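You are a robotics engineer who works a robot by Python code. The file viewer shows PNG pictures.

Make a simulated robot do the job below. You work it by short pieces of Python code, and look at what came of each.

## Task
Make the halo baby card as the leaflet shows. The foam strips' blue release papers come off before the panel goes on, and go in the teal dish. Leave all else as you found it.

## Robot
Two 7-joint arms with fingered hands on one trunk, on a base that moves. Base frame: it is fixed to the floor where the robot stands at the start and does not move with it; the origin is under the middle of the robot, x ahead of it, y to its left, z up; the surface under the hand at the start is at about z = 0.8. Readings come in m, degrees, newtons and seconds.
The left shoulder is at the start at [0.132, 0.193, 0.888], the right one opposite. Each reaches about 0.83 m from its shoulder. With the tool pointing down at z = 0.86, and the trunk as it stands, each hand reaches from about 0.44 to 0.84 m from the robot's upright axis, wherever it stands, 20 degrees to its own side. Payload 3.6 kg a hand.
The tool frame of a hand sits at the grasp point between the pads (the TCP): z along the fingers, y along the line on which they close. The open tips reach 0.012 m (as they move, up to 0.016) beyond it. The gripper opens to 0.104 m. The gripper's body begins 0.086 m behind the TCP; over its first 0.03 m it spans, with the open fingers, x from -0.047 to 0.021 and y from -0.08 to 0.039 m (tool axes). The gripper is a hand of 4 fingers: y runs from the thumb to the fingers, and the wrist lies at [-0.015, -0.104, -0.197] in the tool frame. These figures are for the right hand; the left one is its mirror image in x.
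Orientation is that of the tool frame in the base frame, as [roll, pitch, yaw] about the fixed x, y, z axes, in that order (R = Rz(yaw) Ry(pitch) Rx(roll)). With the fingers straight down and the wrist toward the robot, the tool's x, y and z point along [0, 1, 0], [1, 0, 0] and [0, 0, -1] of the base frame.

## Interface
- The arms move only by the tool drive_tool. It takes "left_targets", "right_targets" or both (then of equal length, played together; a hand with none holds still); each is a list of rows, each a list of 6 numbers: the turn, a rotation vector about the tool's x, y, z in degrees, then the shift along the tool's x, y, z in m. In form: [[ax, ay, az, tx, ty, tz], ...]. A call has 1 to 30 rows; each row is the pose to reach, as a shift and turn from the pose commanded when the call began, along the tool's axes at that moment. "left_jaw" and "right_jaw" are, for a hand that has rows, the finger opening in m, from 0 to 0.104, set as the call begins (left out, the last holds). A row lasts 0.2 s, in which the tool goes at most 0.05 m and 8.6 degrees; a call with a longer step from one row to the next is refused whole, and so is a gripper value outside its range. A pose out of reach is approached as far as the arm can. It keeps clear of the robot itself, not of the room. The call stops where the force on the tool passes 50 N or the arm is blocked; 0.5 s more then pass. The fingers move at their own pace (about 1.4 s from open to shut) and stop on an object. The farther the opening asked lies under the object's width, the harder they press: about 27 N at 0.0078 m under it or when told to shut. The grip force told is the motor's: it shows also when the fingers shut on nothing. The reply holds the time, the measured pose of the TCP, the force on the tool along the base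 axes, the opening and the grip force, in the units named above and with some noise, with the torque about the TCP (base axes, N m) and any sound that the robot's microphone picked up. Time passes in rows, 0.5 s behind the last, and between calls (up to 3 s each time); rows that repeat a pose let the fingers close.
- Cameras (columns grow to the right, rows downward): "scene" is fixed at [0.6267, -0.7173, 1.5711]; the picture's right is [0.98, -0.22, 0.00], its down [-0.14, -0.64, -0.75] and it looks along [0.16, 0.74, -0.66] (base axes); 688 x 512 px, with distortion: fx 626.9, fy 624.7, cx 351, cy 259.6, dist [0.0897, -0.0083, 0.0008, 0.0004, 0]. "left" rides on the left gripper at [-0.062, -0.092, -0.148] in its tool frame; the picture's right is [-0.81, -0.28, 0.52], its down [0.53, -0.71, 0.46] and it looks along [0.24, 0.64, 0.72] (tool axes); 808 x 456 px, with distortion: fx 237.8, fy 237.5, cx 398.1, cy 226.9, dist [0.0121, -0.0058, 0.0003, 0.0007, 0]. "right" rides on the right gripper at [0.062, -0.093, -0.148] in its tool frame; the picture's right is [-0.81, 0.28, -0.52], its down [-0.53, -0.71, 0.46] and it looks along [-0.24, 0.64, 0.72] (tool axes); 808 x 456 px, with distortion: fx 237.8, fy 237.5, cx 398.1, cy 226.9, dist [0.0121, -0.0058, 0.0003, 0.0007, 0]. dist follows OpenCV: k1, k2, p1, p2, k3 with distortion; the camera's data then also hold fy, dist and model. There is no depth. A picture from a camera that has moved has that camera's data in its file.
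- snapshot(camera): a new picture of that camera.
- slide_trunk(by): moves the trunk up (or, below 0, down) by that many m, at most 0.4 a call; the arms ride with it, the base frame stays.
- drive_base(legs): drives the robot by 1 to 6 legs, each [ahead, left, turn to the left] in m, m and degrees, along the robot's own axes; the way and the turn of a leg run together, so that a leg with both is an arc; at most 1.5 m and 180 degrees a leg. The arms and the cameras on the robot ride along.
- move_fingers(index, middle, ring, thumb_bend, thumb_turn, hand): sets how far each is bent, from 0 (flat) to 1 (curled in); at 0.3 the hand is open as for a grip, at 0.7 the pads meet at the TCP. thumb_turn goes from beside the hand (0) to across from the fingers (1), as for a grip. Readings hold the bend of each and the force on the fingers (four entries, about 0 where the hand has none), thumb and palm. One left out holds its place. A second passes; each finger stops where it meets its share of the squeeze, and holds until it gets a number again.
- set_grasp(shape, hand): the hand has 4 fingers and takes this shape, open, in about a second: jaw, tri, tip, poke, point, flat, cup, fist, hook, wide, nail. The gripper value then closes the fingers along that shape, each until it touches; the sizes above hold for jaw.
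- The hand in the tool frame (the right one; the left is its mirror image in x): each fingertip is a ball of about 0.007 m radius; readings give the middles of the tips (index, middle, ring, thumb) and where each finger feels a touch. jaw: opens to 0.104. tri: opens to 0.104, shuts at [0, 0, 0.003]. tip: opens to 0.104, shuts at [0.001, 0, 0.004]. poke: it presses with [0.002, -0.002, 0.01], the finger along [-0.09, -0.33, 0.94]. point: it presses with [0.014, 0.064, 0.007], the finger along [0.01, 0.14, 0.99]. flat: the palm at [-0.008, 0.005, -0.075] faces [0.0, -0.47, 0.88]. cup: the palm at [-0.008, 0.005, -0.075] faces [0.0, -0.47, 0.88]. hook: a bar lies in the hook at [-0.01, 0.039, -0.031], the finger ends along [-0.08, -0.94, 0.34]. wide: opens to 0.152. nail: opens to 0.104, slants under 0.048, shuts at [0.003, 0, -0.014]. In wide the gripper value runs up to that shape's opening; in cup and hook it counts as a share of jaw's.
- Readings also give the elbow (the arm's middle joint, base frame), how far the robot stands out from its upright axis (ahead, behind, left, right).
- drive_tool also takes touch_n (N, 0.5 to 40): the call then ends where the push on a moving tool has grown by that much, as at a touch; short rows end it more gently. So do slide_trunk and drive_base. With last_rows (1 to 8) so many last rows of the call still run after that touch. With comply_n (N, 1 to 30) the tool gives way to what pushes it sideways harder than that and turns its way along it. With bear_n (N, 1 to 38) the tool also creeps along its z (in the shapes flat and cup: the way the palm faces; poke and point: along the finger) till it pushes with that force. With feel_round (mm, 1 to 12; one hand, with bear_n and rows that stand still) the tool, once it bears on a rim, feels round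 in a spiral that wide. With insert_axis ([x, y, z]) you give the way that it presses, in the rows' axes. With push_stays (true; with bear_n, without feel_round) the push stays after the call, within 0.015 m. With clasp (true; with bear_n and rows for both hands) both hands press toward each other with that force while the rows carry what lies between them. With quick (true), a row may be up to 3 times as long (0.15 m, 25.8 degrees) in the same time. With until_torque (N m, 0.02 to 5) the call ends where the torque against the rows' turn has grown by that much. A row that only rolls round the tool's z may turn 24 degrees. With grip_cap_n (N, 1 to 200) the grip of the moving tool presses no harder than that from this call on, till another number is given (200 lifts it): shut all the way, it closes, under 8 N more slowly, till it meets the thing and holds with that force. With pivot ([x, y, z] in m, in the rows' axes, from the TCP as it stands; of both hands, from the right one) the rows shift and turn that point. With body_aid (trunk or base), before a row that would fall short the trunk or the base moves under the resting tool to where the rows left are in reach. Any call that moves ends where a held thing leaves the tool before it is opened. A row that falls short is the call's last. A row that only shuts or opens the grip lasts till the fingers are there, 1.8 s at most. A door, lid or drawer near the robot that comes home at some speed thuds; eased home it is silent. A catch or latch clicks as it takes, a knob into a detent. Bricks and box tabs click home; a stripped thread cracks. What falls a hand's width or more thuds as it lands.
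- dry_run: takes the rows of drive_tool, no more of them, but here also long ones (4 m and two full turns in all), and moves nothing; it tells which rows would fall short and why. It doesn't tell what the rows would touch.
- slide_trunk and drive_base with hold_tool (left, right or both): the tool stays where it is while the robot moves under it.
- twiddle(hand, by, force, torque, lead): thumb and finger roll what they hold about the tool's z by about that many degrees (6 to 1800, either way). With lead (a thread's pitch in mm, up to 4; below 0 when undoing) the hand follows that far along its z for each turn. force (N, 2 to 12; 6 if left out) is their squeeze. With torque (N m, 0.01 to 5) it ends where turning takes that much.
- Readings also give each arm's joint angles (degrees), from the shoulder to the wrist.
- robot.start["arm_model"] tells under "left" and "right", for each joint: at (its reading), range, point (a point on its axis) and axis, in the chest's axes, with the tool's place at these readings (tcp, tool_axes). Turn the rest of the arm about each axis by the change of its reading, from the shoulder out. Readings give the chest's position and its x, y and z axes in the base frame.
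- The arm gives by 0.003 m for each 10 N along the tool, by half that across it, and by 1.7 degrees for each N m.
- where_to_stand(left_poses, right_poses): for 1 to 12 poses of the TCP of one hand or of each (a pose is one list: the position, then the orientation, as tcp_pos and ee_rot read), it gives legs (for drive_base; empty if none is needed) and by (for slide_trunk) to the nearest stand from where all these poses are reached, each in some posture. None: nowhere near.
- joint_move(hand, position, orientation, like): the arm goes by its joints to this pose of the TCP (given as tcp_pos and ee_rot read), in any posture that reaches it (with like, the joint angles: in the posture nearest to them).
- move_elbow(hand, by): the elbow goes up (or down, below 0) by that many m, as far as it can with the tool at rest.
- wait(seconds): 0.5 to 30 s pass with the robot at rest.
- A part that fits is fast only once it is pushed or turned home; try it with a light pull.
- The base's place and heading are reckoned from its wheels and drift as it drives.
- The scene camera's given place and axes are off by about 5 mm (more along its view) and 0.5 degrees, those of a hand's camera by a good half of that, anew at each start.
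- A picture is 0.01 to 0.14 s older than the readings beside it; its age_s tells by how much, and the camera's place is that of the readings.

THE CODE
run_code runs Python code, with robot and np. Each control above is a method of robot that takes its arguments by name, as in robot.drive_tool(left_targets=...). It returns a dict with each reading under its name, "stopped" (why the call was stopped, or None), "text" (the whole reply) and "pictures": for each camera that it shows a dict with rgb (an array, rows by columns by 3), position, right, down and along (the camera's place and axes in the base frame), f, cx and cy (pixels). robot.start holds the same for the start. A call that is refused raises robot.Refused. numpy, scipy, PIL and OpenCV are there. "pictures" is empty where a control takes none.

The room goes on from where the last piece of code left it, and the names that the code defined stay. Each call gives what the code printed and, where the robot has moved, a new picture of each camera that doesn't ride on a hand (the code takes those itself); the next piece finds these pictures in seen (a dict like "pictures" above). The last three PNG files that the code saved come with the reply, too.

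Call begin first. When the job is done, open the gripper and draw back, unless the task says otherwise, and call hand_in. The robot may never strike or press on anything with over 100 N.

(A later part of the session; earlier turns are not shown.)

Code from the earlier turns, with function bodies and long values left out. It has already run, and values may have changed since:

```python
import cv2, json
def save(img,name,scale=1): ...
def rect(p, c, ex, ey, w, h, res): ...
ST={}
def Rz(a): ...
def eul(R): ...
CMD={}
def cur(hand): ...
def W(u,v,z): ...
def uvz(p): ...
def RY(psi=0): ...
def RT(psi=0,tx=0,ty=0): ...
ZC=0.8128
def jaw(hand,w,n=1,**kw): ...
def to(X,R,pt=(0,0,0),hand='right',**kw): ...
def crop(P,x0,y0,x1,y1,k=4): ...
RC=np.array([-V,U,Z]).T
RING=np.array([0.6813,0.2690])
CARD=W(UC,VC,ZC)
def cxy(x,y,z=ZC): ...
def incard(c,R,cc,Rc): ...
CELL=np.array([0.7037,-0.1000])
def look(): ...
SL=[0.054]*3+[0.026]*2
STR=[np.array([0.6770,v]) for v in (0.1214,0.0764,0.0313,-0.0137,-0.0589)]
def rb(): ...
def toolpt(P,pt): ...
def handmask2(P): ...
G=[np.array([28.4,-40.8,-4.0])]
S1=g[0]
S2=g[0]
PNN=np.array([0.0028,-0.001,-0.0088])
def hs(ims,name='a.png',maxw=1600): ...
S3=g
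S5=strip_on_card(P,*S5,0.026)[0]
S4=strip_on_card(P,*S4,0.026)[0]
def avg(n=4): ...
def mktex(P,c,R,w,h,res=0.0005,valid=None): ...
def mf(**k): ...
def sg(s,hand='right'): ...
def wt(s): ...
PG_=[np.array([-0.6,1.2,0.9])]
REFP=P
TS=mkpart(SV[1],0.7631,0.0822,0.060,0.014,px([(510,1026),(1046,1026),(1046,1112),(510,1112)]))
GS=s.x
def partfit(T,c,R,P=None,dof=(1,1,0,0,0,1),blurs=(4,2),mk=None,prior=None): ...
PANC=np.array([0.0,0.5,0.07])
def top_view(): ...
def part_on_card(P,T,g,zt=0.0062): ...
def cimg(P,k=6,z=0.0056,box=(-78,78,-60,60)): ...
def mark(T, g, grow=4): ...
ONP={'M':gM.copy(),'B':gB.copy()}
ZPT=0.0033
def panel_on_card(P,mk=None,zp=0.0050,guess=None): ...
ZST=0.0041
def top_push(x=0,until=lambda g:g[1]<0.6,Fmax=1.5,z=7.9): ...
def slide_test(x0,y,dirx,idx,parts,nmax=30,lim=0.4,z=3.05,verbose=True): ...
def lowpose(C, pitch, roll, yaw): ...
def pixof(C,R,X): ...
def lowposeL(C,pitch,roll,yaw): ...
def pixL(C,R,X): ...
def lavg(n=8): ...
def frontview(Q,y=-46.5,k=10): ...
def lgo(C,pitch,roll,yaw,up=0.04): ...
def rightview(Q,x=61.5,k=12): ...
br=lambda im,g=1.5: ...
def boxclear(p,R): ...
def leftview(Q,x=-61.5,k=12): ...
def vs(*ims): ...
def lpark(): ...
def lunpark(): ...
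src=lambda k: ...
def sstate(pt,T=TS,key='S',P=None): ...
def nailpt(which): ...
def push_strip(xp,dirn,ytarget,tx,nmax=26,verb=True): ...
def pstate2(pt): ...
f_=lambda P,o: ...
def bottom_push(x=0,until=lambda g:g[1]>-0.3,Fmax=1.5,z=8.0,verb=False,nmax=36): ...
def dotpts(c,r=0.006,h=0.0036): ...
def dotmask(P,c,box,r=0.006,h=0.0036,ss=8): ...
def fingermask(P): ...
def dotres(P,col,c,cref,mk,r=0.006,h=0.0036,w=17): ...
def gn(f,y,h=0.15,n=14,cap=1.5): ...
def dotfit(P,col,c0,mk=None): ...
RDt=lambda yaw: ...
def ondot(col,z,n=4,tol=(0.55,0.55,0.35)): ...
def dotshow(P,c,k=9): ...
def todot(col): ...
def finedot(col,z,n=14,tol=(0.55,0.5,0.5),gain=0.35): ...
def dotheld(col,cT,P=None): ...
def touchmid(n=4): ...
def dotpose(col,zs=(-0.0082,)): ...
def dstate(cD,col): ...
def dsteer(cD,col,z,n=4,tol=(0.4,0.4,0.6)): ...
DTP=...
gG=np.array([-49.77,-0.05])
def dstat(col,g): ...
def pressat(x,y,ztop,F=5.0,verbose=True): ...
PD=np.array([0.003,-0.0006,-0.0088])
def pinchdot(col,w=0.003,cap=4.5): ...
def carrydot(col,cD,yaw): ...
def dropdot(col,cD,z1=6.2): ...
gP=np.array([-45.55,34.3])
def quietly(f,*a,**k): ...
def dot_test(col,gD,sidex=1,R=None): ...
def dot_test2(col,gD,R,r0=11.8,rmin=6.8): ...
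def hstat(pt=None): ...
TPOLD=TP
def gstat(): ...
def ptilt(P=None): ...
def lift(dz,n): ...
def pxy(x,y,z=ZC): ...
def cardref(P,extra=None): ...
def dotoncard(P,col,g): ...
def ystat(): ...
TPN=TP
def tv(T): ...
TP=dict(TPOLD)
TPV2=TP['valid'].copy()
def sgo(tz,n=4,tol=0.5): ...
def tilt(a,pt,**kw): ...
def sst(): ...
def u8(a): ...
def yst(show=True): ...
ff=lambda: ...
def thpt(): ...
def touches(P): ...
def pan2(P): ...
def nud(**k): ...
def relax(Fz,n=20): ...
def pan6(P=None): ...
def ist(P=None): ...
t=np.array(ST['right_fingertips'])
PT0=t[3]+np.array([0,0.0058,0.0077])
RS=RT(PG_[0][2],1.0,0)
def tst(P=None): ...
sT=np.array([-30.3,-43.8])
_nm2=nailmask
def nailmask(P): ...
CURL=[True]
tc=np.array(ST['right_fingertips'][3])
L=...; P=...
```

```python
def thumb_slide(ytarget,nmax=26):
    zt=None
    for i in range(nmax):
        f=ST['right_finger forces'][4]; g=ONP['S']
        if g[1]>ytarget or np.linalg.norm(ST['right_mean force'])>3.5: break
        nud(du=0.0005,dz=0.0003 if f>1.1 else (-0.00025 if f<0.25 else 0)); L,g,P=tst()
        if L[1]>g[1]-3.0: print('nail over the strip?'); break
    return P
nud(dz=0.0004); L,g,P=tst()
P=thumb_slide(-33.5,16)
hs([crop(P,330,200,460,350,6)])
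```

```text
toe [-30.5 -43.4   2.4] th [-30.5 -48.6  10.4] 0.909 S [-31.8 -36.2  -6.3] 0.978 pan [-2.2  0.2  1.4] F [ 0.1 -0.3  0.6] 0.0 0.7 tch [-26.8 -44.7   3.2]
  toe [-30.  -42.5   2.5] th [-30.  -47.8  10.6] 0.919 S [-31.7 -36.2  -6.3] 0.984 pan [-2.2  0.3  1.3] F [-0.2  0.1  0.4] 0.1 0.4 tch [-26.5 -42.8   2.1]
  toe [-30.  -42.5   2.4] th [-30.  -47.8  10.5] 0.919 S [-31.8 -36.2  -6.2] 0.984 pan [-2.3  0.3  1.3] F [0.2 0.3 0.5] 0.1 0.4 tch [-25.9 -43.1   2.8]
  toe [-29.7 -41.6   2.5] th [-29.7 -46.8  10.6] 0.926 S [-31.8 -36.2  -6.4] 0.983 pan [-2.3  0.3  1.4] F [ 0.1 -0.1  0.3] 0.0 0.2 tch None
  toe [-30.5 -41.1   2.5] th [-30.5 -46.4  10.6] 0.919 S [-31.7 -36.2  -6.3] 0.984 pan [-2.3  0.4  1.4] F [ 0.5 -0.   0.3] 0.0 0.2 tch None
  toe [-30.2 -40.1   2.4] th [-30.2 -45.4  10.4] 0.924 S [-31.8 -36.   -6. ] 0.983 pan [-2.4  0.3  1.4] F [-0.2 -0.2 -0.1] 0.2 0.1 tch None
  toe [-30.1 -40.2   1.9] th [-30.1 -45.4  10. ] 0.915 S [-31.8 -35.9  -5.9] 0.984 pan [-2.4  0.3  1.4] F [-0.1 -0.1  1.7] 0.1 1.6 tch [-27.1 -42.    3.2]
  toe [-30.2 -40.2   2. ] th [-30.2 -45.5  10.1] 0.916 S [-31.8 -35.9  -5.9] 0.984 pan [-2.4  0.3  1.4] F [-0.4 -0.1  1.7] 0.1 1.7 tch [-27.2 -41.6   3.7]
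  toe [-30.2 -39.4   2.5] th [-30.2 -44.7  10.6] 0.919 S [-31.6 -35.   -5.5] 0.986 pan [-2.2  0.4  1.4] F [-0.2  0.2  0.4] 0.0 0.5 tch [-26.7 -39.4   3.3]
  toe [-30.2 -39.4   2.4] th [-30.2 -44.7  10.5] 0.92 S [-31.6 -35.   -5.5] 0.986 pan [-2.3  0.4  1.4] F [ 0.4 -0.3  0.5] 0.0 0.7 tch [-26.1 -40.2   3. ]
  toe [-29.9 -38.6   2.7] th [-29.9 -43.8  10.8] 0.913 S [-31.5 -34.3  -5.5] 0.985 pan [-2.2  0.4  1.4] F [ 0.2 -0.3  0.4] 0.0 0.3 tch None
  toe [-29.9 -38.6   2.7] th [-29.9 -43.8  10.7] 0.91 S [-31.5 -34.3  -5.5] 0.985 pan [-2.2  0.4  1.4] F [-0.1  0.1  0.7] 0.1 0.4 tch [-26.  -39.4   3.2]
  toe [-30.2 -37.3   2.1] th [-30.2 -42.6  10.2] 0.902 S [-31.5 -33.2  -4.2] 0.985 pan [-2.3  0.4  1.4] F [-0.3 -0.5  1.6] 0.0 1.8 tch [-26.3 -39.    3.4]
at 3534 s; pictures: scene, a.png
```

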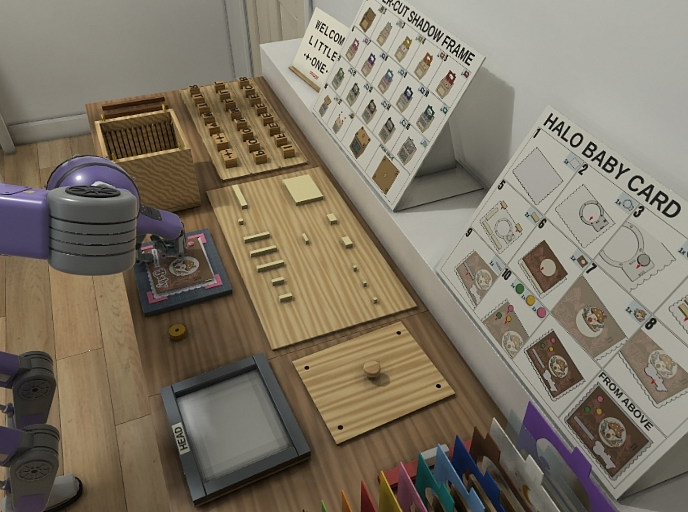

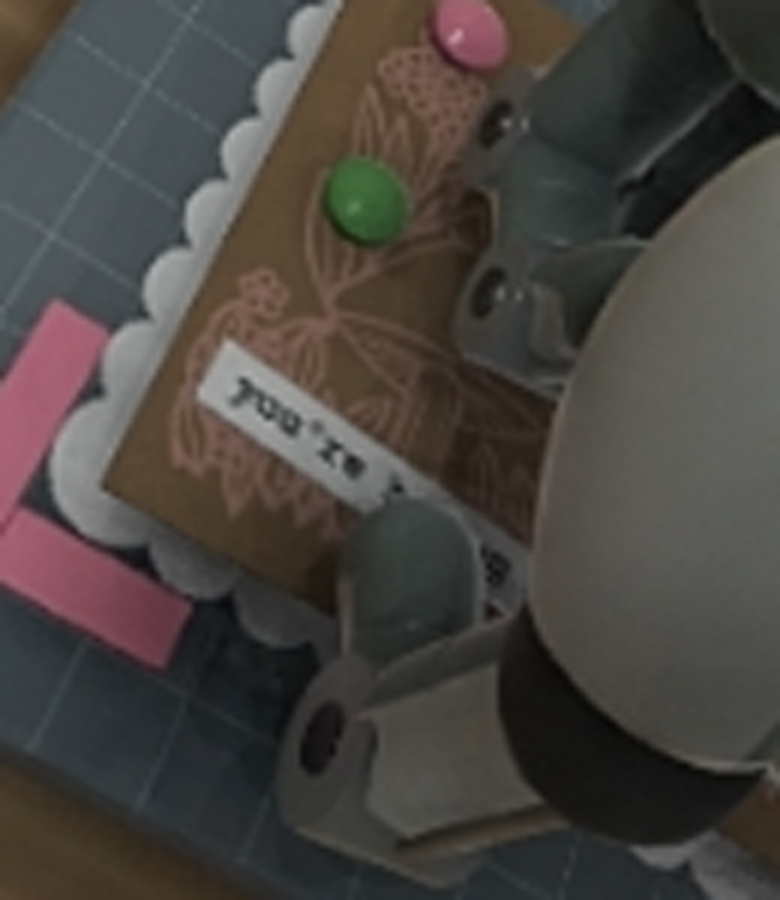

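```python
def thumb_shift(dx,back=1.6):
    nud(du=-back/1000,dz=0.001); nud(dv=-dx/1000,step=0.003); L,g,P=tst()
    for j in range(8):
        if ST['right_finger forces'][4]>0.2 or L[2]<2.65: break
        nud(dz=-0.0004,hold=4); L,g,P=tst()
thumb_shift(5.0)
P=thumb_slide(-31.8,12)
```

```text
toe [-24.9 -38.7   3.3] th [-24.9 -43.9  11.4] 0.923 S [-31.5 -33.1  -4.3] 0.986 pan [-2.3  0.3  1.4] F [ 0.  -0.3 -0.2] 0.1 0.1 tch None
  toe [-25.  -38.7   3.3] th [-25.  -44.   11.3] 0.916 S [-31.5 -33.1  -4.2] 0.984 pan [-2.3  0.3  1.4] F [-0.   0.1  0. ] 0.0 0.1 tch None
  toe [-25.3 -39.4   2.4] th [-25.3 -44.7  10.5] 0.924 S [-31.5 -33.1  -4.3] 0.986 pan [-2.3  0.3  1.3] F [0.2 0.1 1. ] 0.0 0.7 tch [-21.3 -39.8   3.4]
  toe [-25.  -38.6   2.5] th [-25.  -43.9  10.6] 0.922 S [-31.5 -33.1  -4.3] 0.985 pan [-2.3  0.3  1.4] F [-0.3  0.   0.6] 0.0 0.2 tch None
  toe [-25.2 -37.9   2.6] th [-25.2 -43.2  10.6] 0.911 S [-31.5 -33.   -4.2] 0.985 pan [-2.3  0.4  1.4] F [-0.1 -0.2  1.1] 0.1 0.5 tch [-21.6 -38.4   3.2]
  toe [-24.9 -37.3   2.3] th [-24.9 -42.5  10.4] 0.911 S [-31.5 -32.8  -4. ] 0.985 pan [-2.3  0.4  1.4] F [-0.9  0.3  2. ] 0.1 2.0 tch [-21.8 -39.3   4.1]
  toe [-24.9 -37.3   2.2] th [-24.9 -42.5  10.3] 0.907 S [-31.5 -32.8  -4. ] 0.984 pan [-2.3  0.4  1.4] F [-0.5  0.3  2.2] 0.0 2.1 tch [-21.4 -39.1   4.1]
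  toe [-24.4 -36.4   2.4] th [-24.4 -41.6  10.5] 0.902 S [-31.4 -32.1  -3.4] 0.983 pan [-2.2  0.4  1.4] F [-0.6  0.2  1.2] 0.0 0.8 tch [-20.2 -36.7   1.9]
  toe [-25.3 -35.9   2.5] th [-25.3 -41.1  10.6] 0.904 S [-31.4 -31.7  -3.2] 0.982 pan [-2.3  0.4  1.4] F [ 0.2 -0.3  0.6] 0.0 0.5 tch [-21.9 -36.7   3.2]
at 3544 s; pictures: scene
```

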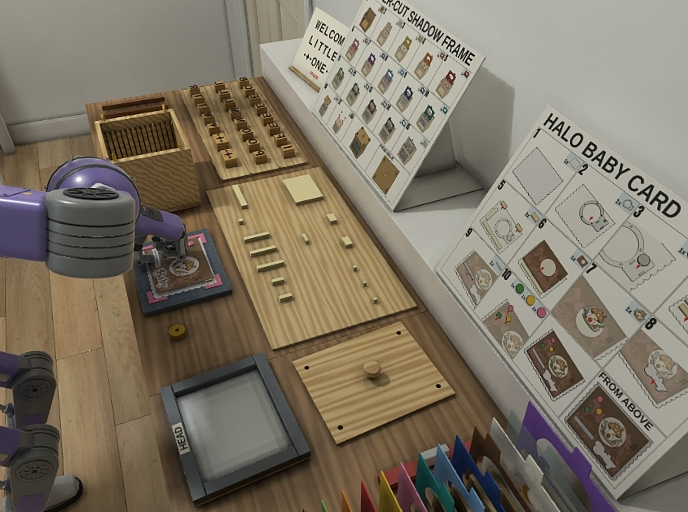

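```python
thumb_shift(10.5,back=2.2)
for i in range(16):
    f=ST['right_finger forces'][4]; g=ONP['S']
    if g[2]>-0.7 or g[1]>-29.7 or np.linalg.norm(ST['right_mean force'])>3.5: break
    nud(du=0.0004,dz=0.0003 if f>1.1 else (-0.0002 if f<0.2 and L[2]>2.65 else 0)); L,g,P=tst()
    if L[1]>g[1]-3.0: print('nail over the strip?'); break
```

```text
toe [-14.1 -38.3   3.7] th [-14.1 -43.6  11.8] 0.94 S [-31.4 -31.7  -3.1] 0.987 pan [-2.2  0.3  1.4] F [-0.1 -0.1  0. ] 0.1 0.1 tch None
  toe [-14.2 -38.5   3.8] th [-14.2 -43.7  11.9] 0.938 S [-31.4 -31.7  -3. ] 0.985 pan [-2.2  0.3  1.3] F [-0.   0.2 -0.2] 0.0 0.0 tch None
  toe [-14.2 -38.4   2.7] th [-14.2 -43.6  10.8] 0.935 S [-31.4 -31.7  -3. ] 0.986 pan [-2.3  0.4  1.4] F [-0.1 -0.2  0.6] 0.0 0.2 tch None
  toe [-14.2 -38.4   2.7] th [-14.2 -43.6  10.8] 0.938 S [-31.4 -31.7  -3. ] 0.986 pan [-2.2  0.4  1.4] F [-0.3  0.2  0.3] 0.1 0.1 tch None
  toe [-14.2 -38.4   2.3] th [-14.2 -43.7  10.4] 0.936 S [-31.4 -31.7  -3.1] 0.984 pan [-2.2  0.4  1.4] F [-0.5 -0.1  1.6] 0.1 1.6 tch [-10.3 -40.4   3.8]
  toe [-15.  -38.1   2.4] th [-15.1 -43.3  10.5] 0.934 S [-31.4 -31.7  -3.1] 0.988 pan [-2.3  0.4  1.4] F [-0.3 -0.2  0.4] 0.0 0.7 tch [-11.  -38.5   2.9]
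  toe [-15.  -38.1   2.5] th [-15.  -43.4  10.6] 0.933 S [-31.4 -31.7  -3.1] 0.988 pan [-2.3  0.4  1.4] F [-0.  -0.4  0.5] 0.1 0.7 tch [-10.9 -39.1   3.8]
  toe [-15.  -38.1   2.5] th [-15.  -43.3  10.5] 0.934 S [-31.4 -31.7  -3. ] 0.988 pan [-2.3  0.4  1.4] F [ 0.1 -0.1  0.4] 0.0 0.7 tch [-10.5 -38.9   2.3]
  toe [-14.6 -37.3   2.7] th [-14.6 -42.5  10.8] 0.93 S [-31.4 -31.7  -3.1] 0.989 pan [-2.2  0.5  1.4] F [0.1 0.3 0.5] 0.0 0.3 tch None
  toe [-14.6 -37.2   2.6] th [-14.6 -42.5  10.7] 0.932 S [-31.4 -31.7  -3.1] 0.989 pan [-2.2  0.5  1.4] F [-0.1  0.   0.2] 0.0 0.3 tch None
  toe [-14.6 -37.3   2.3] th [-14.6 -42.6  10.4] 0.927 S [-31.4 -31.7  -3. ] 0.988 pan [-2.2  0.4  1.3] F [-0.5 -0.5  1.9] 0.1 1.8 tch [-11.2 -39.7   3.7]
  toe [-14.3 -36.5   2.7] th [-14.3 -41.7  10.7] 0.926 S [-31.4 -31.6  -2.8] 0.986 pan [-2.2  0.4  1.3] F [-0.6 -0.1  1.1] 0.0 0.9 tch [-10.2 -37.    3.4]
  toe [-14.3 -36.5   2.6] th [-14.3 -41.8  10.7] 0.927 S [-31.4 -31.6  -2.8] 0.987 pan [-2.2  0.4  1.3] F [-0.2  0.2  0.6] 0.0 0.8 tch [-10.3 -37.4   3.1]
  toe [-14.5 -35.7   2.7] th [-14.5 -41.   10.8] 0.922 S [-31.3 -30.9  -1.7] 0.986 pan [-2.2  0.4  1.3] F [-0.1 -0.1  0.2] 0.0 0.2 tch None
  toe [-15.3 -35.4   2.6] th [-15.3 -40.6  10.6] 0.909 S [-31.4 -30.9  -1.7] 0.986 pan [-2.2  0.5  1.4] F [ 0.3 -0.1  0.5] 0.1 0.2 tch None
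  toe [-15.  -34.4   2.3] th [-15.  -39.6  10.4] 0.91 S [-31.4 -30.3  -0.9] 0.985 pan [-2.2  0.5  1.4] F [-0.2  0.   0.5] 0.1 1.8 tch [-12.2 -35.9   4.6]
  toe [-15.  -34.5   2.5] th [-15.  -39.7  10.6] 0.911 S [-31.4 -30.3  -1. ] 0.984 pan [-2.2  0.5  1.4] F [-0.1  0.   0.6] 0.1 0.5 tch [-11.1 -35.3   3.9]
  toe [-14.6 -33.6   2.6] th [-14.6 -38.8  10.7] 0.908 S [-31.3 -29.8  -0.1] 0.985 pan [-2.2  0.4  1.4] F [-0.6  0.1  0.3] 0.0 0.2 tch None
at 3562 s; pictures: scene
```

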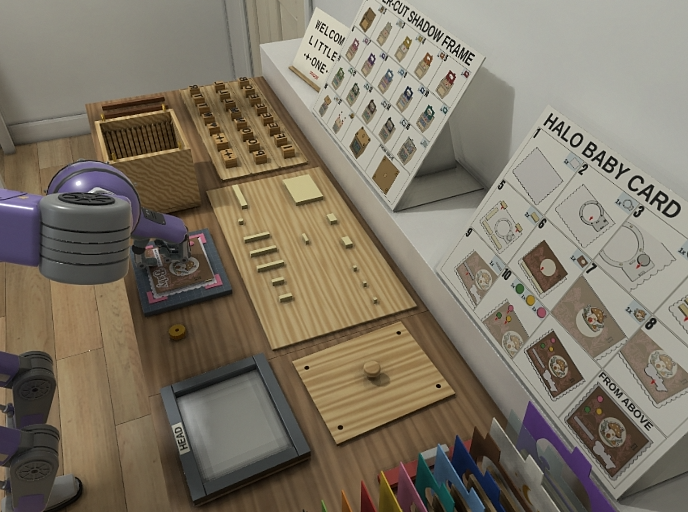

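```python
nud(du=-0.003,dz=0.0006); nud(dz=0.006,step=0.003); rb(); L,g,P=tst()
TB0=np.array(ST['right_fingertips'][3])+[0,0,0.0072]; RP_=RT(PG_[0][2],1.0,0)
def thumb_on(x,y,ztop,F=5,R=None,dwell=6,up=0.008):
    R=RP_ if R is None else R
    to(pxy(x,y,ZC+ztop/1000+0.005),R,TB0,step=0.008,hold=2)
    def st():
        P=look(); cp,Rp,s=cardref(P); return Rp.T@(toolpt(P,TB0)-cp)*1000,s,P
    for i in range(5):
        L,s,P=st(); d=(np.array([x,y,ztop+2.0])-L)/1000
        if np.abs(d).max()<0.0007 or s<0.6 or ST['right_mean force'][2]>0.8: break
        k=0.9 if np.abs(d).max()>0.003 else 0.55; nud(du=d[1]*k,dv=-d[0]*k,dz=d[2]*k,step=0.004)
    z0=cur('right')[0][2]; log=[]
    for i in range(24):
        if ST['right_mean force'][2]>=F or z0-cur('right')[0][2]>0.004+F*0.0007: break
        nud(dz=-0.0005); log.append(ST['right_mean force'][2])
    nud(hold=dwell); L,s,P=st(); print('press',(x,y),'tip',L.round(1),s,'F',ST['right_mean force'],log,touches(P),ST['right_finger forces'],ST.get('sound'))
    nud(dz=z0-cur('right')[0][2],step=0.0015,hold=1); nud(dz=up,step=0.005,hold=1)
thumb_on(-31.3,-31.0,4.1,F=5.5,up=0.015); rb(); L,g,P=tst()
to(cxy(-10,0,0.85),RY(0),PNN); P=top_view(); print(panel_on_card(P)[:3],part_on_card(P,TS,GS,zt=0.0041)); hs([cimg(P,8,z=0.0037)])
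```

```text
toe [-14.8 -36.7   8.6] th [-14.8 -41.9  16.7] 0.92 S [-31.3 -29.8  -0.1] 0.984 pan [-2.3  0.4  1.4] F [0.1 0.2 0. ] 0.0 0.1 tch None
press (-31.3, -31.0) tip [-32.4 -31.9   2.7] 0.861 F [-1.17, -0.6, 6.69] [0.27, -0.42, 0.05, -0.06, 0.55, 0.19, 1.74, 2.64, 2.27, 4.2, 5.14, 4.65, 6.65] [None, None, None, [-30.7, -32.3, 3.8]] [0.0, 0.0, 0.0, 0.0, 6.5, 0.1] None
  toe [-32.6 -25.4  21.1] th [-32.1 -31.1  30.7] 0.942 S [-31.4 -29.8  -0.2] 0.975 pan [-2.3  0.4  1.4] F [-1.3 -0.4  6.7] 0.0 0.0 tch None
(array([-1.98,  0.61,  1.34]), 0.987, 271) (array([-31.32, -29.77,  -0.1 ]), 0.995, 0.49, 0.988)
at 3585 s; pictures: scene, a.png
```

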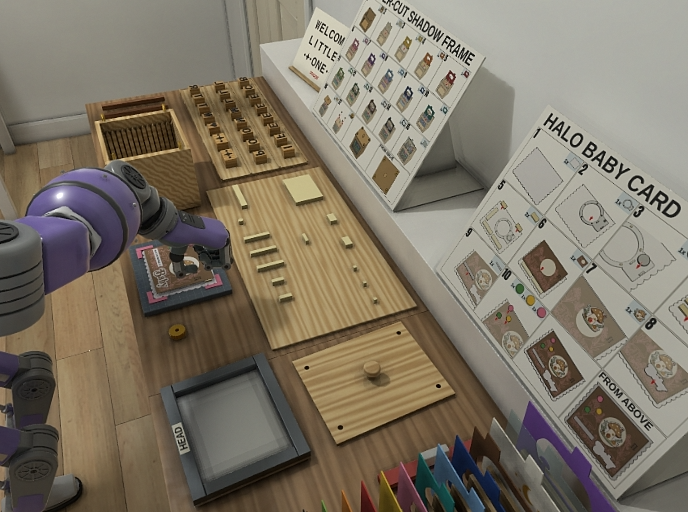

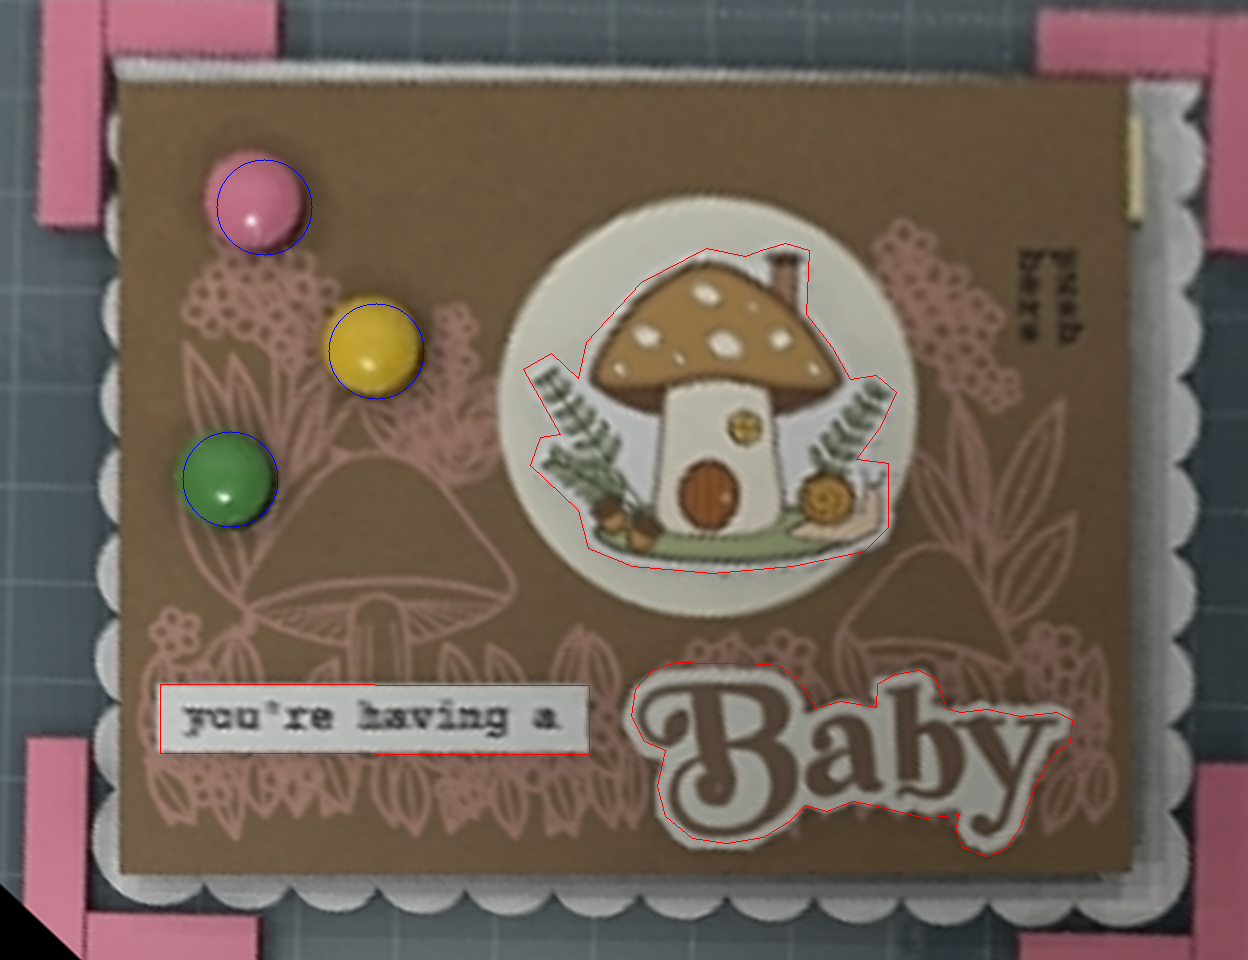

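```python
import re
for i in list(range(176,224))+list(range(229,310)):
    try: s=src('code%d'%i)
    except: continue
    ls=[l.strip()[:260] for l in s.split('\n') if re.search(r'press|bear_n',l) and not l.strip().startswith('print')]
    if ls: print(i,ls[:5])
print('STR',STR,'G',G,'RING',RING,'CELL',CELL)
```

```text
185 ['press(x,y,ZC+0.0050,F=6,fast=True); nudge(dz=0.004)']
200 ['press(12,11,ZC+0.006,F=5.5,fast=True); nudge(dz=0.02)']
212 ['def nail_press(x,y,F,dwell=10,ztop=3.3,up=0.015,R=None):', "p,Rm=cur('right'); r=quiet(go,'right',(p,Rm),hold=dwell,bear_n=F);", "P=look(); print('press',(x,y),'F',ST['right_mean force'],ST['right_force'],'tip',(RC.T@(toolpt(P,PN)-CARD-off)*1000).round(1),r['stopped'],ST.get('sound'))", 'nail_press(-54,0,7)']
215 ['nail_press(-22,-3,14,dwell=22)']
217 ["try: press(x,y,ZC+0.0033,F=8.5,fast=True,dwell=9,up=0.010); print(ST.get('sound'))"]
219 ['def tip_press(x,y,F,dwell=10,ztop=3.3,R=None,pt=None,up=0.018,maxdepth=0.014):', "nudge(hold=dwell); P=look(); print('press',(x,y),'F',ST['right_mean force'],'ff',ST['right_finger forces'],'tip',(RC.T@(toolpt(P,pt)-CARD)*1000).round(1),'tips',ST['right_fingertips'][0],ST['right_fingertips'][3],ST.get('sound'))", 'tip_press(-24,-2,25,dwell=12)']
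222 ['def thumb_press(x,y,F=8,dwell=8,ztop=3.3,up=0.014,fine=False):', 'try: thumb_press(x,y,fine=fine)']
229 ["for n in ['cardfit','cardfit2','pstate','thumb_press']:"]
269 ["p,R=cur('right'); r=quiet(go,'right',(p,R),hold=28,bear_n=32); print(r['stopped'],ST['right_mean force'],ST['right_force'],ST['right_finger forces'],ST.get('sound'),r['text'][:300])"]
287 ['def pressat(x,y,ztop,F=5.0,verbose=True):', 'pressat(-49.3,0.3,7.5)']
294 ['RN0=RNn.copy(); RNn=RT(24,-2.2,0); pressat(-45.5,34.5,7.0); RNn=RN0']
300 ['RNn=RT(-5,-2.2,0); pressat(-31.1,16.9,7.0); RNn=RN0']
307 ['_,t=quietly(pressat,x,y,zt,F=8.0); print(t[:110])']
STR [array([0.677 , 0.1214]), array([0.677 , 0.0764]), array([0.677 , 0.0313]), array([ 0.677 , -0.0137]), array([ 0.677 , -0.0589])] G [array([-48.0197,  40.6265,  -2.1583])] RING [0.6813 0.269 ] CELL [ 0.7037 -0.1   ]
at 3585 s; pictures: none, as the robot has not moved
```

```python
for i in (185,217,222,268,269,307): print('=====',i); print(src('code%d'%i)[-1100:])
print(S1,S2,S3,S4,S5,SL); 
for k in ('g1','g2','g3','g4','g5'): print(k,globals().get(k))
save(rect(REFP,CARD,RC[:,0],-RC[:,1],0.17,0.14,0.001/5),'b.png')
```

```text
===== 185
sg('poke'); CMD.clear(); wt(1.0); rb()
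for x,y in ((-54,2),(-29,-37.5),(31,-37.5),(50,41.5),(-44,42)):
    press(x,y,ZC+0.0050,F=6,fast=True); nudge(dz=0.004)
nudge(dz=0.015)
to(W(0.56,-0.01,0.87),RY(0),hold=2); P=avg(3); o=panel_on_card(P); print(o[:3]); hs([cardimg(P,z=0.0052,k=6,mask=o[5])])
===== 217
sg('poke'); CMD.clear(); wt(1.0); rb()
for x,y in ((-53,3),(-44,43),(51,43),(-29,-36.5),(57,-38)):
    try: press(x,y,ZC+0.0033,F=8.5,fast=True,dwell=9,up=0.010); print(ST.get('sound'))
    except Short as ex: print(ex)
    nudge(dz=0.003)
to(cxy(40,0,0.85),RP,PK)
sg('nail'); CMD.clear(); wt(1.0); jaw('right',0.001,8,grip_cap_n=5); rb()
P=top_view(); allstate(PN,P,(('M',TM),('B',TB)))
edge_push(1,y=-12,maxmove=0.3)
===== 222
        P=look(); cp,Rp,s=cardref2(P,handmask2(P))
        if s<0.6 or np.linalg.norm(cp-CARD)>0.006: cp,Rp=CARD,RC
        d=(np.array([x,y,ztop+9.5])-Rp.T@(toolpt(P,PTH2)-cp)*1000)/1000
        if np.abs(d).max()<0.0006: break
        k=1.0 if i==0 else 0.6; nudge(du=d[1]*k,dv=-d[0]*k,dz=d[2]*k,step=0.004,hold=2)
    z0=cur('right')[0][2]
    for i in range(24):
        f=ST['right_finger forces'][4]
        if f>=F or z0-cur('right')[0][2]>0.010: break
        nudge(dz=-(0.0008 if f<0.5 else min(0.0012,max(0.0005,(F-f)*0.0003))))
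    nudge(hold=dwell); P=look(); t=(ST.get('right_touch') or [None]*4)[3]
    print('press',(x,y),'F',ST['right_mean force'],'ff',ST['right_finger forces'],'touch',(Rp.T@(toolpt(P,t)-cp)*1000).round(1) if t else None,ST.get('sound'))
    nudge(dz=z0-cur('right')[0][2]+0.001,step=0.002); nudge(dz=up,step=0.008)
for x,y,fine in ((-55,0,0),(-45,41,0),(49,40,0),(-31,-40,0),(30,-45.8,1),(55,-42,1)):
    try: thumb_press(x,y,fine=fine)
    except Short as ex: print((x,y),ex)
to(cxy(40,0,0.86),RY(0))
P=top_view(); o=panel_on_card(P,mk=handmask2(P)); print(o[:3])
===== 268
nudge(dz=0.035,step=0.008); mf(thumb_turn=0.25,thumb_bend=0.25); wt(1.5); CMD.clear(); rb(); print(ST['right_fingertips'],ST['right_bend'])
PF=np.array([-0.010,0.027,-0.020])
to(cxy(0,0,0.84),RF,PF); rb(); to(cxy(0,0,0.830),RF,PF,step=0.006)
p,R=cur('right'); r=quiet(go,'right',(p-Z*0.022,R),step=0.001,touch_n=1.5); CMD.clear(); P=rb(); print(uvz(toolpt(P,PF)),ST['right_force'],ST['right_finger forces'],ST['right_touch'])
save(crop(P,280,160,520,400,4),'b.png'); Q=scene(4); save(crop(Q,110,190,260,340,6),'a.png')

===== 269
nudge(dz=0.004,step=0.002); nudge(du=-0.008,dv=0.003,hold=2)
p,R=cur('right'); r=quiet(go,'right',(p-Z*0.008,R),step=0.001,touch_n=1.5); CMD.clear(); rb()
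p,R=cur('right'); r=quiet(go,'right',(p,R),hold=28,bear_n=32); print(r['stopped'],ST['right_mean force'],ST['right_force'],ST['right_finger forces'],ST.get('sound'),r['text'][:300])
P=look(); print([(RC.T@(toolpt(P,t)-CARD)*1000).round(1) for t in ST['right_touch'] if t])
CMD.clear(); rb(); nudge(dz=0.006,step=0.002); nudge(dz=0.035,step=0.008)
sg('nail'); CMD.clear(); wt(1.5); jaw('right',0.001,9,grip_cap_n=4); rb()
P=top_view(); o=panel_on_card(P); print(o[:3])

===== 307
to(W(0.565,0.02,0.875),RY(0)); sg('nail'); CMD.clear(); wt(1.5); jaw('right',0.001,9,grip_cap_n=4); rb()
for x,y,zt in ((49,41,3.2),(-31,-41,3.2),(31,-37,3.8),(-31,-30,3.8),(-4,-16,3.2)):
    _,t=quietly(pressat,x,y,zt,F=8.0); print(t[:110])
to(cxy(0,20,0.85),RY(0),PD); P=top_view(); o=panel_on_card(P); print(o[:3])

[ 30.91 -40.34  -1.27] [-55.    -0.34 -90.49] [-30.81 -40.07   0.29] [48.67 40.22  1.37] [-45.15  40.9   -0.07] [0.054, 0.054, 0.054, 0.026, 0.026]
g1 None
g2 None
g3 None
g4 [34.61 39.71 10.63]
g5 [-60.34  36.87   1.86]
at 3585 s; pictures: b.png
```

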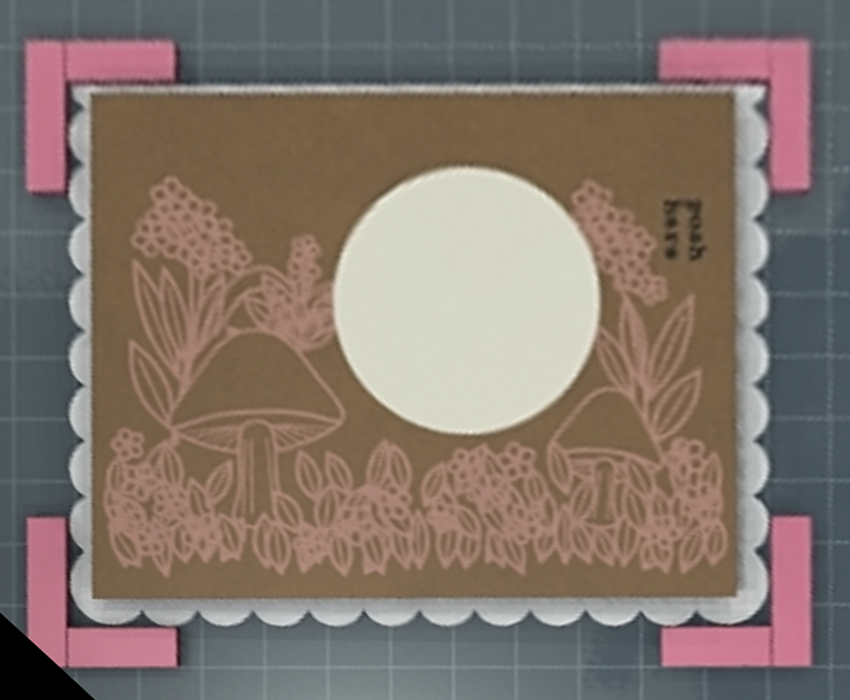

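```python
TP['valid']=TPV2.copy(); mark(TS,GS,grow=5); ONP['S']=np.array([-31.32,-29.77,-0.1])
RS=RT(PG_[0][2],4.0,0)
def thumb_at(x,y,z=2.6):
    to(pxy(x,y,0.832),RS,PT0); rb(); to(pxy(x,y,ZC+0.009),RS,PT0,step=0.006,hold=3); (L,g,P),t=quietly(tst)
    for tz in (6.5,4.6,4.6,4.6):
        d=(np.array([x,y,tz])-L)/1000
        if (np.abs(d).max()<0.0007 and tz<6) or max(ST['right_finger forces'])>0.8 or ST['right_mean force'][2]>0.9: break
        k=0.9 if np.abs(d).max()>0.002 else 0.6; nud(du=d[1]*k,dv=-d[0]*k,dz=d[2]*k,step=0.003); (L,g,P),t=quietly(tst)
    for j in range(9):
        if max(ST['right_finger forces'])>0.25 or L[2]<z+0.15: break
        nud(dz=-0.0004,hold=4); (L,g,P),t=quietly(tst)
    print(t); return L,g,P
L,g,P=thumb_at(-42,-37.5); g0=PG_[0].copy(); s0=g.copy()
for i in range(14):
    f=ST['right_finger forces'][4]; nud(du=0.0004,dz=0.0003 if f>1.1 else (-0.0002 if f<0.2 and L[2]>2.65 else 0)); L,g,P=tst()
    if PG_[0][2]-g0[2]<-0.3 or PG_[0][1]-g0[1]>0.45 or g[1]-s0[1]>0.35 or L[1]>-32.5: break
print('panel moved',(PG_[0]-g0).round(2),'strip moved',(g-s0).round(2))
nud(du=-0.003,dz=0.0006); nud(dz=0.015,step=0.005)
```

```text
toe [-41.8 -39.1   2.4] th [-41.2 -44.3  12.3] 0.858 S [-31.3 -29.9  -0.5] 0.924 pan [-2.3  0.5  1.4] F [-0.1  0.   0.1] 0.1 0.0 tch None
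  toe [-42.7 -38.7   2.3] th [-42.1 -43.9  12.2] 0.853 S [-31.3 -29.9  -0.5] 0.929 pan [-2.3  0.5  1.4] F [ 0.1 -0.1  0.1] 0.0 0.0 tch None
  toe [-42.6 -38.6   2.3] th [-42.1 -43.8  12.2] 0.845 S [-31.3 -29.8  -0.5] 0.929 pan [-2.3  0.5  1.4] F [-0.2 -0.1 -0.3] 0.1 0.0 tch None
  toe [-42.3 -37.6   2.6] th [-41.8 -42.8  12.5] 0.828 S [-31.4 -29.8  -0.7] 0.948 pan [-2.4  0.4  1.4] F [-0.1 -0.3  0.1] 0.0 0.1 tch None
  toe [-43.2 -37.    2.3] th [-42.6 -42.2  12.2] 0.846 S [-31.4 -29.9  -0.9] 0.952 pan [-2.3  0.5  1.4] F [-0.1 -0.3  0. ] 0.0 0.1 tch None
  toe [-43.1 -37.    2.2] th [-42.6 -42.2  12.2] 0.838 S [-31.4 -29.8  -0.5] 0.953 pan [-2.3  0.5  1.4] F [ 0.1 -0.   0. ] 0.1 0.0 tch None
  toe [-42.9 -36.3   1.6] th [-42.3 -41.5  11.5] 0.845 S [-31.4 -29.8  -0.5] 0.963 pan [-2.2  0.6  1.4] F [-0.4 -0.3  0.4] 0.0 0.3 tch None
  toe [-42.4 -35.3   1.4] th [-41.9 -40.5  11.3] 0.857 S [-31.5 -29.6   0.2] 0.965 pan [-2.2  0.5  1.4] F [ 0.4 -0.   0.3] 0.0 0.1 tch None
  toe [-42.5 -35.3   1.4] th [-41.9 -40.5  11.3] 0.859 S [-31.5 -29.8  -0.2] 0.968 pan [-2.1  0.6  1.5] F [-0.1 -0.1  0.2] 0.0 0.2 tch None
  toe [-42.5 -35.4   2.7] th [-41.9 -40.6  12.6] 0.848 S [-31.4 -29.7  -0.1] 0.972 pan [-2.2  0.5  1.4] F [-0.1 -0.1  0.2] 0.0 0.0 tch None
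  toe [-42.2 -34.7   2.4] th [-41.7 -39.9  12.3] 0.853 S [-31.5 -29.5   0.7] 0.971 pan [-2.2  0.5  1.3] F [-0.1  0.2  0.6] 0.0 0.7 tch [-37.7 -34.5   4.2]
panel moved [ 0.11 -0.05 -0.04] strip moved [-0.17  0.38  1.24]
at 3609 s; pictures: scene
```

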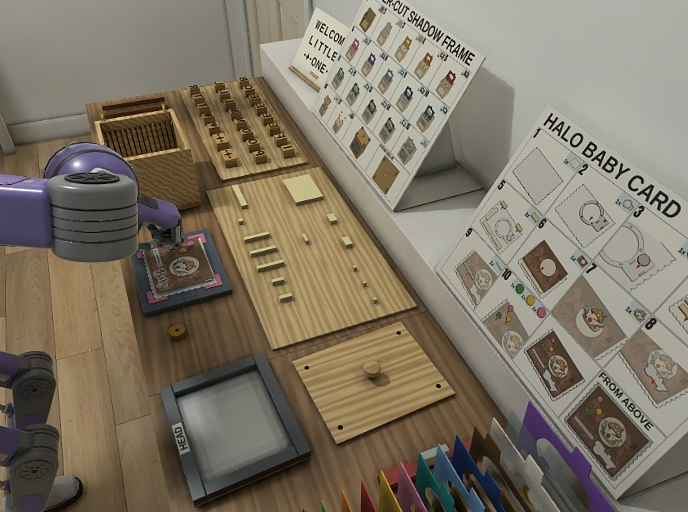

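```python
wt(0.5); t=np.array(ST['right_fingertips']); print(t[3]); PT0=t[3]+np.array([0,0.0058,0.0077]); ONP['S']=np.array([-31.32,-29.77,-0.1])
L,g,P=thumb_at(-24,-37.3); g0=PG_[0].copy(); s0=g.copy()
for i in range(16):
    f=ST['right_finger forces'][4]; nud(du=0.0004,dz=0.0003 if f>1.1 else (-0.0002 if f<0.2 and L[2]>2.65 else 0)); L,g,P=tst()
    if PG_[0][2]-g0[2]<-0.3 or PG_[0][1]-g0[1]>0.45 or g[1]-s0[1]>0.35 or L[1]>-32.5: break
print('panel moved',(PG_[0]-g0).round(2),'strip moved',(g-s0).round(2))
nud(du=-0.003,dz=0.0006); nud(dz=0.015,step=0.005)
```

```text
[ 0.0014 -0.0241 -0.016 ]
toe [-25.  -37.3   3. ] th [-25.  -42.5  11.1] 0.907 S [-31.3 -29.7  -0.1] 0.975 pan [-2.3  0.5  1.4] F [ 0.2 -0.1  0.6] 0.0 0.5 tch [-25.1 -42.1   2.7]
  toe [-24.7 -36.6   2.6] th [-24.7 -41.9  10.7] 0.901 S [-31.3 -29.7  -0.1] 0.982 pan [-2.3  0.5  1.4] F [-0.3  0.3  1.8] 0.0 2.0 tch [-24.7 -41.5   3.3]
  toe [-24.7 -36.7   2.7] th [-24.7 -41.9  10.8] 0.903 S [-31.3 -29.7  -0.1] 0.981 pan [-2.2  0.5  1.3] F [-0.7  0.2  1.8] 0.1 2.1 tch [-24.5 -40.6   4. ]
  toe [-24.3 -35.8   2.8] th [-24.3 -41.   10.9] 0.899 S [-31.3 -29.7  -0.2] 0.986 pan [-2.2  0.5  1.3] F [-0.1  0.5  1. ] 0.1 0.8 tch [-23.7 -41.5   2.8]
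  toe [-24.4 -35.9   2.9] th [-24.3 -41.1  11. ] 0.902 S [-31.3 -29.8  -0.1] 0.986 pan [-2.2  0.5  1.3] F [-0.5 -0.2  0.7] 0.1 0.8 tch [-24.1 -41.    3.1]
  toe [-24.3 -35.8   2.9] th [-24.3 -41.1  11. ] 0.898 S [-31.3 -29.8  -0.2] 0.986 pan [-2.2  0.5  1.3] F [-0.6 -0.1  0.9] 0.1 0.8 tch [-24.3 -41.9   3. ]
  toe [-24.  -35.    3.2] th [-23.9 -40.2  11.3] 0.897 S [-31.3 -29.7  -0.1] 0.985 pan [-2.2  0.6  1.3] F [0.1 0.4 0.8] 0.0 0.4 tch [-23.4 -40.9   2.7]
  toe [-24.7 -34.7   3.2] th [-24.7 -39.9  11.3] 0.897 S [-31.3 -29.7  -0.1] 0.984 pan [-2.3  0.7  1.3] F [ 0.2  0.2 -0. ] 0.0 0.3 tch None
  toe [-24.6 -34.6   3.1] th [-24.6 -39.9  11.2] 0.892 S [-31.3 -29.7  -0.2] 0.983 pan [-2.1  1.6  1.4] F [-0.   0.   0.3] 0.0 0.2 tch None
panel moved [ 0.21  1.08 -0.08] strip moved [-0.01 -0.   -0.07]
at 3627 s; pictures: scene
```

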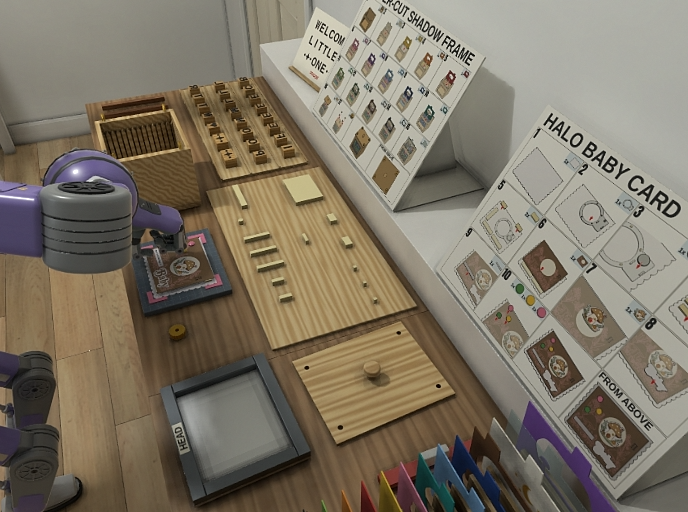

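```python
to(cxy(-20,0,0.85),RY(0),PD); sg('nail'); CMD.clear(); wt(2.0); CURL[0]=False; jaw('right',0.022,8,grip_cap_n=4); wt(0.5); rb(); t=np.array(ST['right_fingertips']); print(t)
P=top_view(); print(panel_on_card(P)[:3],part_on_card(P,TS,GS,zt=0.0041))
gY=np.array([-31.15,16.4]); PCI=t[0]+np.array([0,-0.0045,0.0072]); RYD=RT(PG_[0][2]-3,-1.0,0); s0=np.array([-30.8,25.5,4.3])
to(pxy(s0[0],s0[1],0.836),RYD,PCI); rb(); to(pxy(s0[0],s0[1],ZC+0.011),RYD,PCI,step=0.006,hold=3); L,g,dd,sc,P=ystat()
for tz in (9.0,5.0,4.3,4.3,4.3):
    d=(np.array([*s0[:2],tz])-L)/1000
    if (np.abs(d).max()<0.0006 and tz<4.5) or max(ST['right_finger forces'])>0.6 or ST['right_mean force'][2]>0.9: break
    k=0.9 if np.abs(d).max()>0.002 else 0.5; nud(du=d[1]*k,dv=-d[0]*k,dz=d[2]*k,step=0.003); L,g,dd,sc,P=ystat()
g0,d0=g.copy(),dd.copy(); print('--- push')
for i in range(16):
    nud(du=-0.0004,dz=0.0003 if max(ST['right_finger forces'])>0.7 else float(np.clip(4.3-L[2],-0.5,0.5))*0.0003); L,g,dd,sc,P=ystat()
    if g[1]-g0[1]<-0.6 or dd[1]-d0[1]<-0.7 or np.linalg.norm(ST['right_mean force'])>2.5: break
print('panel moved',(g-g0).round(2),'dot moved',(dd-d0).round(2))
nud(du=0.002,dz=0.0005); nud(dz=0.018,step=0.006); to(cxy(0,20,0.85),RY(0),PD); P=top_view(); print(panel_on_card(P)[:3],dotoncard(P,'yellow',gY))
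```

```text
[[ 0.0026  0.0174 -0.0142]
 [-0.0085 -0.0034 -0.0468]
 [-0.025  -0.0064 -0.0549]
 [ 0.0021 -0.0198 -0.015 ]]
(array([-1.8 ,  1.69,  1.3 ]), 0.987, 247) (array([-31.3 , -29.76,  -0.09]), 0.996, 0.49, 0.988)
  crease [-29.9  23.9  10. ] panel [-2.1   1.63  1.31] 0.91 0.919 dot [-31.36  16.3 ] 0.973 1.0 F [0.17, -0.32, -0.03] 0.1
  crease [-30.5  25.3   9. ] panel [-2.07  1.59  1.35] 0.913 0.924 dot [-31.28  16.4 ] 0.97 1.0 F [-0.14, 0.11, -0.2] 0.1
  crease [-30.5  25.2   6.2] panel [-2.08  1.64  1.31] 0.912 0.915 dot [-31.31  16.21] 0.964 1.0 F [0.57, -0.22, -0.21] 0.1
  crease [-31.   26.5   5.1] panel [-2.04  1.65  1.3 ] 0.923 0.922 dot [-31.43  16.44] 0.959 1.0 F [-0.12, 0.04, -0.09] 0.1
  crease [-30.5  25.1   5.1] panel [-2.05  1.65  1.3 ] 0.91 0.915 dot [-31.4   16.32] 0.973 1.0 F [0.36, 0.32, -0.11] 0.1
  crease [-30.5  25.2   4. ] panel [-2.08  1.61  1.33] 0.911 0.91 dot [-31.44  16.38] 0.955 1.0 F [0.22, 0.1, -0.12] 0.1
--- push
  crease [-30.7  24.6   4.6] panel [-2.03  1.65  1.31] 0.904 0.905 dot [-31.47  16.41] 0.956 1.0 F [-0.22, -0.06, 0.45] 0.1
  crease [-30.6  24.5   4.5] panel [-1.98  1.67  1.29] 0.9 0.904 dot [-31.49  16.5 ] 0.968 1.0 F [0.14, 0.22, 0.2] 0.1
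  crease [-30.   23.2   4.4] panel [-2.06  1.59  1.33] 0.877 0.894 dot [-31.37  16.47] 0.968 1.0 F [-0.1, -0.34, 0.19] 0.1
  crease [-30.1  23.2   4.4] panel [-2.06  1.61  1.33] 0.879 0.897 dot [-31.34  16.46] 0.973 1.0 F [-0.04, 0.06, 0.41] 0.0
  crease [-30.5  22.3   4.5] panel [-2.03  1.58  1.34] 0.881 0.904 dot [-31.19  16.46] 0.977 0.99 F [-0.09, 0.13, 0.12] 0.1
  crease [-30.5  22.4   4.5] panel [-2.02  1.59  1.35] 0.879 0.902 dot [-31.18  16.41] 0.968 0.99 F [-0.03, -0.26, 0.15] 0.1
  crease [-30.5  22.4   4.5] panel [-2.02  1.58  1.36] 0.878 0.903 dot [-31.22  16.4 ] 0.969 0.99 F [-0.15, 0.4, -0.08] 0.1
  crease [-30.5  22.4   4.5] panel [-2.02  1.6   1.36] 0.878 0.901 dot [-31.22  16.43] 0.971 0.99 F [-0.11, 0.1, 0.07] 0.1
  crease [-31.   21.4   4.5] panel [-2.06  1.58  1.35] 0.873 0.905 dot [-31.31  16.37] 0.964 0.97 F [0.02, -0.47, 0.02] 0.1
  crease [-31.2  21.2   3.7] panel [-2.07  1.15  1.61] 0.864 0.901 dot [-31.31  16.41] 0.974 0.94 F [0.27, -0.29, 0.8] 1.4
  crease [-30.9  21.9   4. ] panel [-1.93  1.04  1.61] 0.857 0.874 dot [-31.29  16.47] 0.968 0.96 F [0.44, -0.09, 0.92] 1.2
  crease [-31.   21.7   4. ] panel [-1.95  1.03  1.57] 0.852 0.87 dot [-31.36  16.47] 0.969 0.99 F [0.15, -0.02, 0.4] 0.3
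  crease [-31.   21.8   4.7] panel [-2.04  0.91  1.63] 0.861 0.879 dot [-31.3   16.49] 0.965 0.98 F [-0.03, -0.16, 0.18] 0.1
panel moved [ 0.04 -0.7   0.3 ] dot moved [0.14 0.11]
(array([-1.81,  1.04,  1.56]), 0.986, 267) (array([-31.21,  16.5 ]), 0.987, 1.0, 0.987)
at 3660 s; pictures: scene
```

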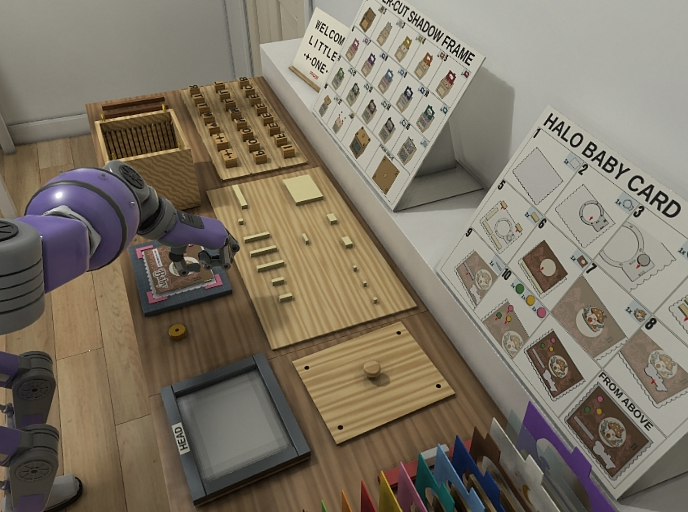

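```python
TP=dict(TPN); TP['valid']=TPN['valid'].copy()   # the newer template has more texture for views from the right
P=avg(3); print(panel_on_card(P)[:3]); 
cp,Rp,s=cardref(P); TP=dict(TPOLD); TP['valid']=TPV2.copy(); mark(TS,GS,grow=5); cp,Rp,s=cardref(P); print(panel_on_card(P)[:3])
P=avg(6); TN=mktex(P,cp+Rp@np.array([PANC[0]/1000,PANC[1]/1000,ZPT]),Rp@Rz(PANC[2]),TP['w'],TP['h'],TP['res']); TPO2=TP; TP=dict(TN)
for gd in (gG+[0.3,0],gP,gY): mark(DTP,[*gd,0],grow=3)
print(panel_on_card(P)[:3])
nailmask=_nm2
to(W(0.565,0.02,0.875),RY(0))
top_push(x=35,until=lambda g:g[2]<0.45 or g[1]<-0.6,z=8.2)
P=top_view(); print(panel_on_card(P,handmask2(P))[:3])
```

```text
(array([-1.81,  1.04,  1.57]), 0.995, 266)
(array([-1.81,  1.05,  1.58]), 0.986, 266)
(array([-1.81,  1.02,  1.58]), 0.999, 266)
top push: tip [35.5 55.2  8.4] panel [-2.34 -0.41  0.43] moved [-0.66 -1.43 -1.26] force 0.1 [-0.28, -0.32, -0.25]
(array([-2.45, -0.46,  0.26]), 0.995, 294)
at 3679 s; pictures: scene
```

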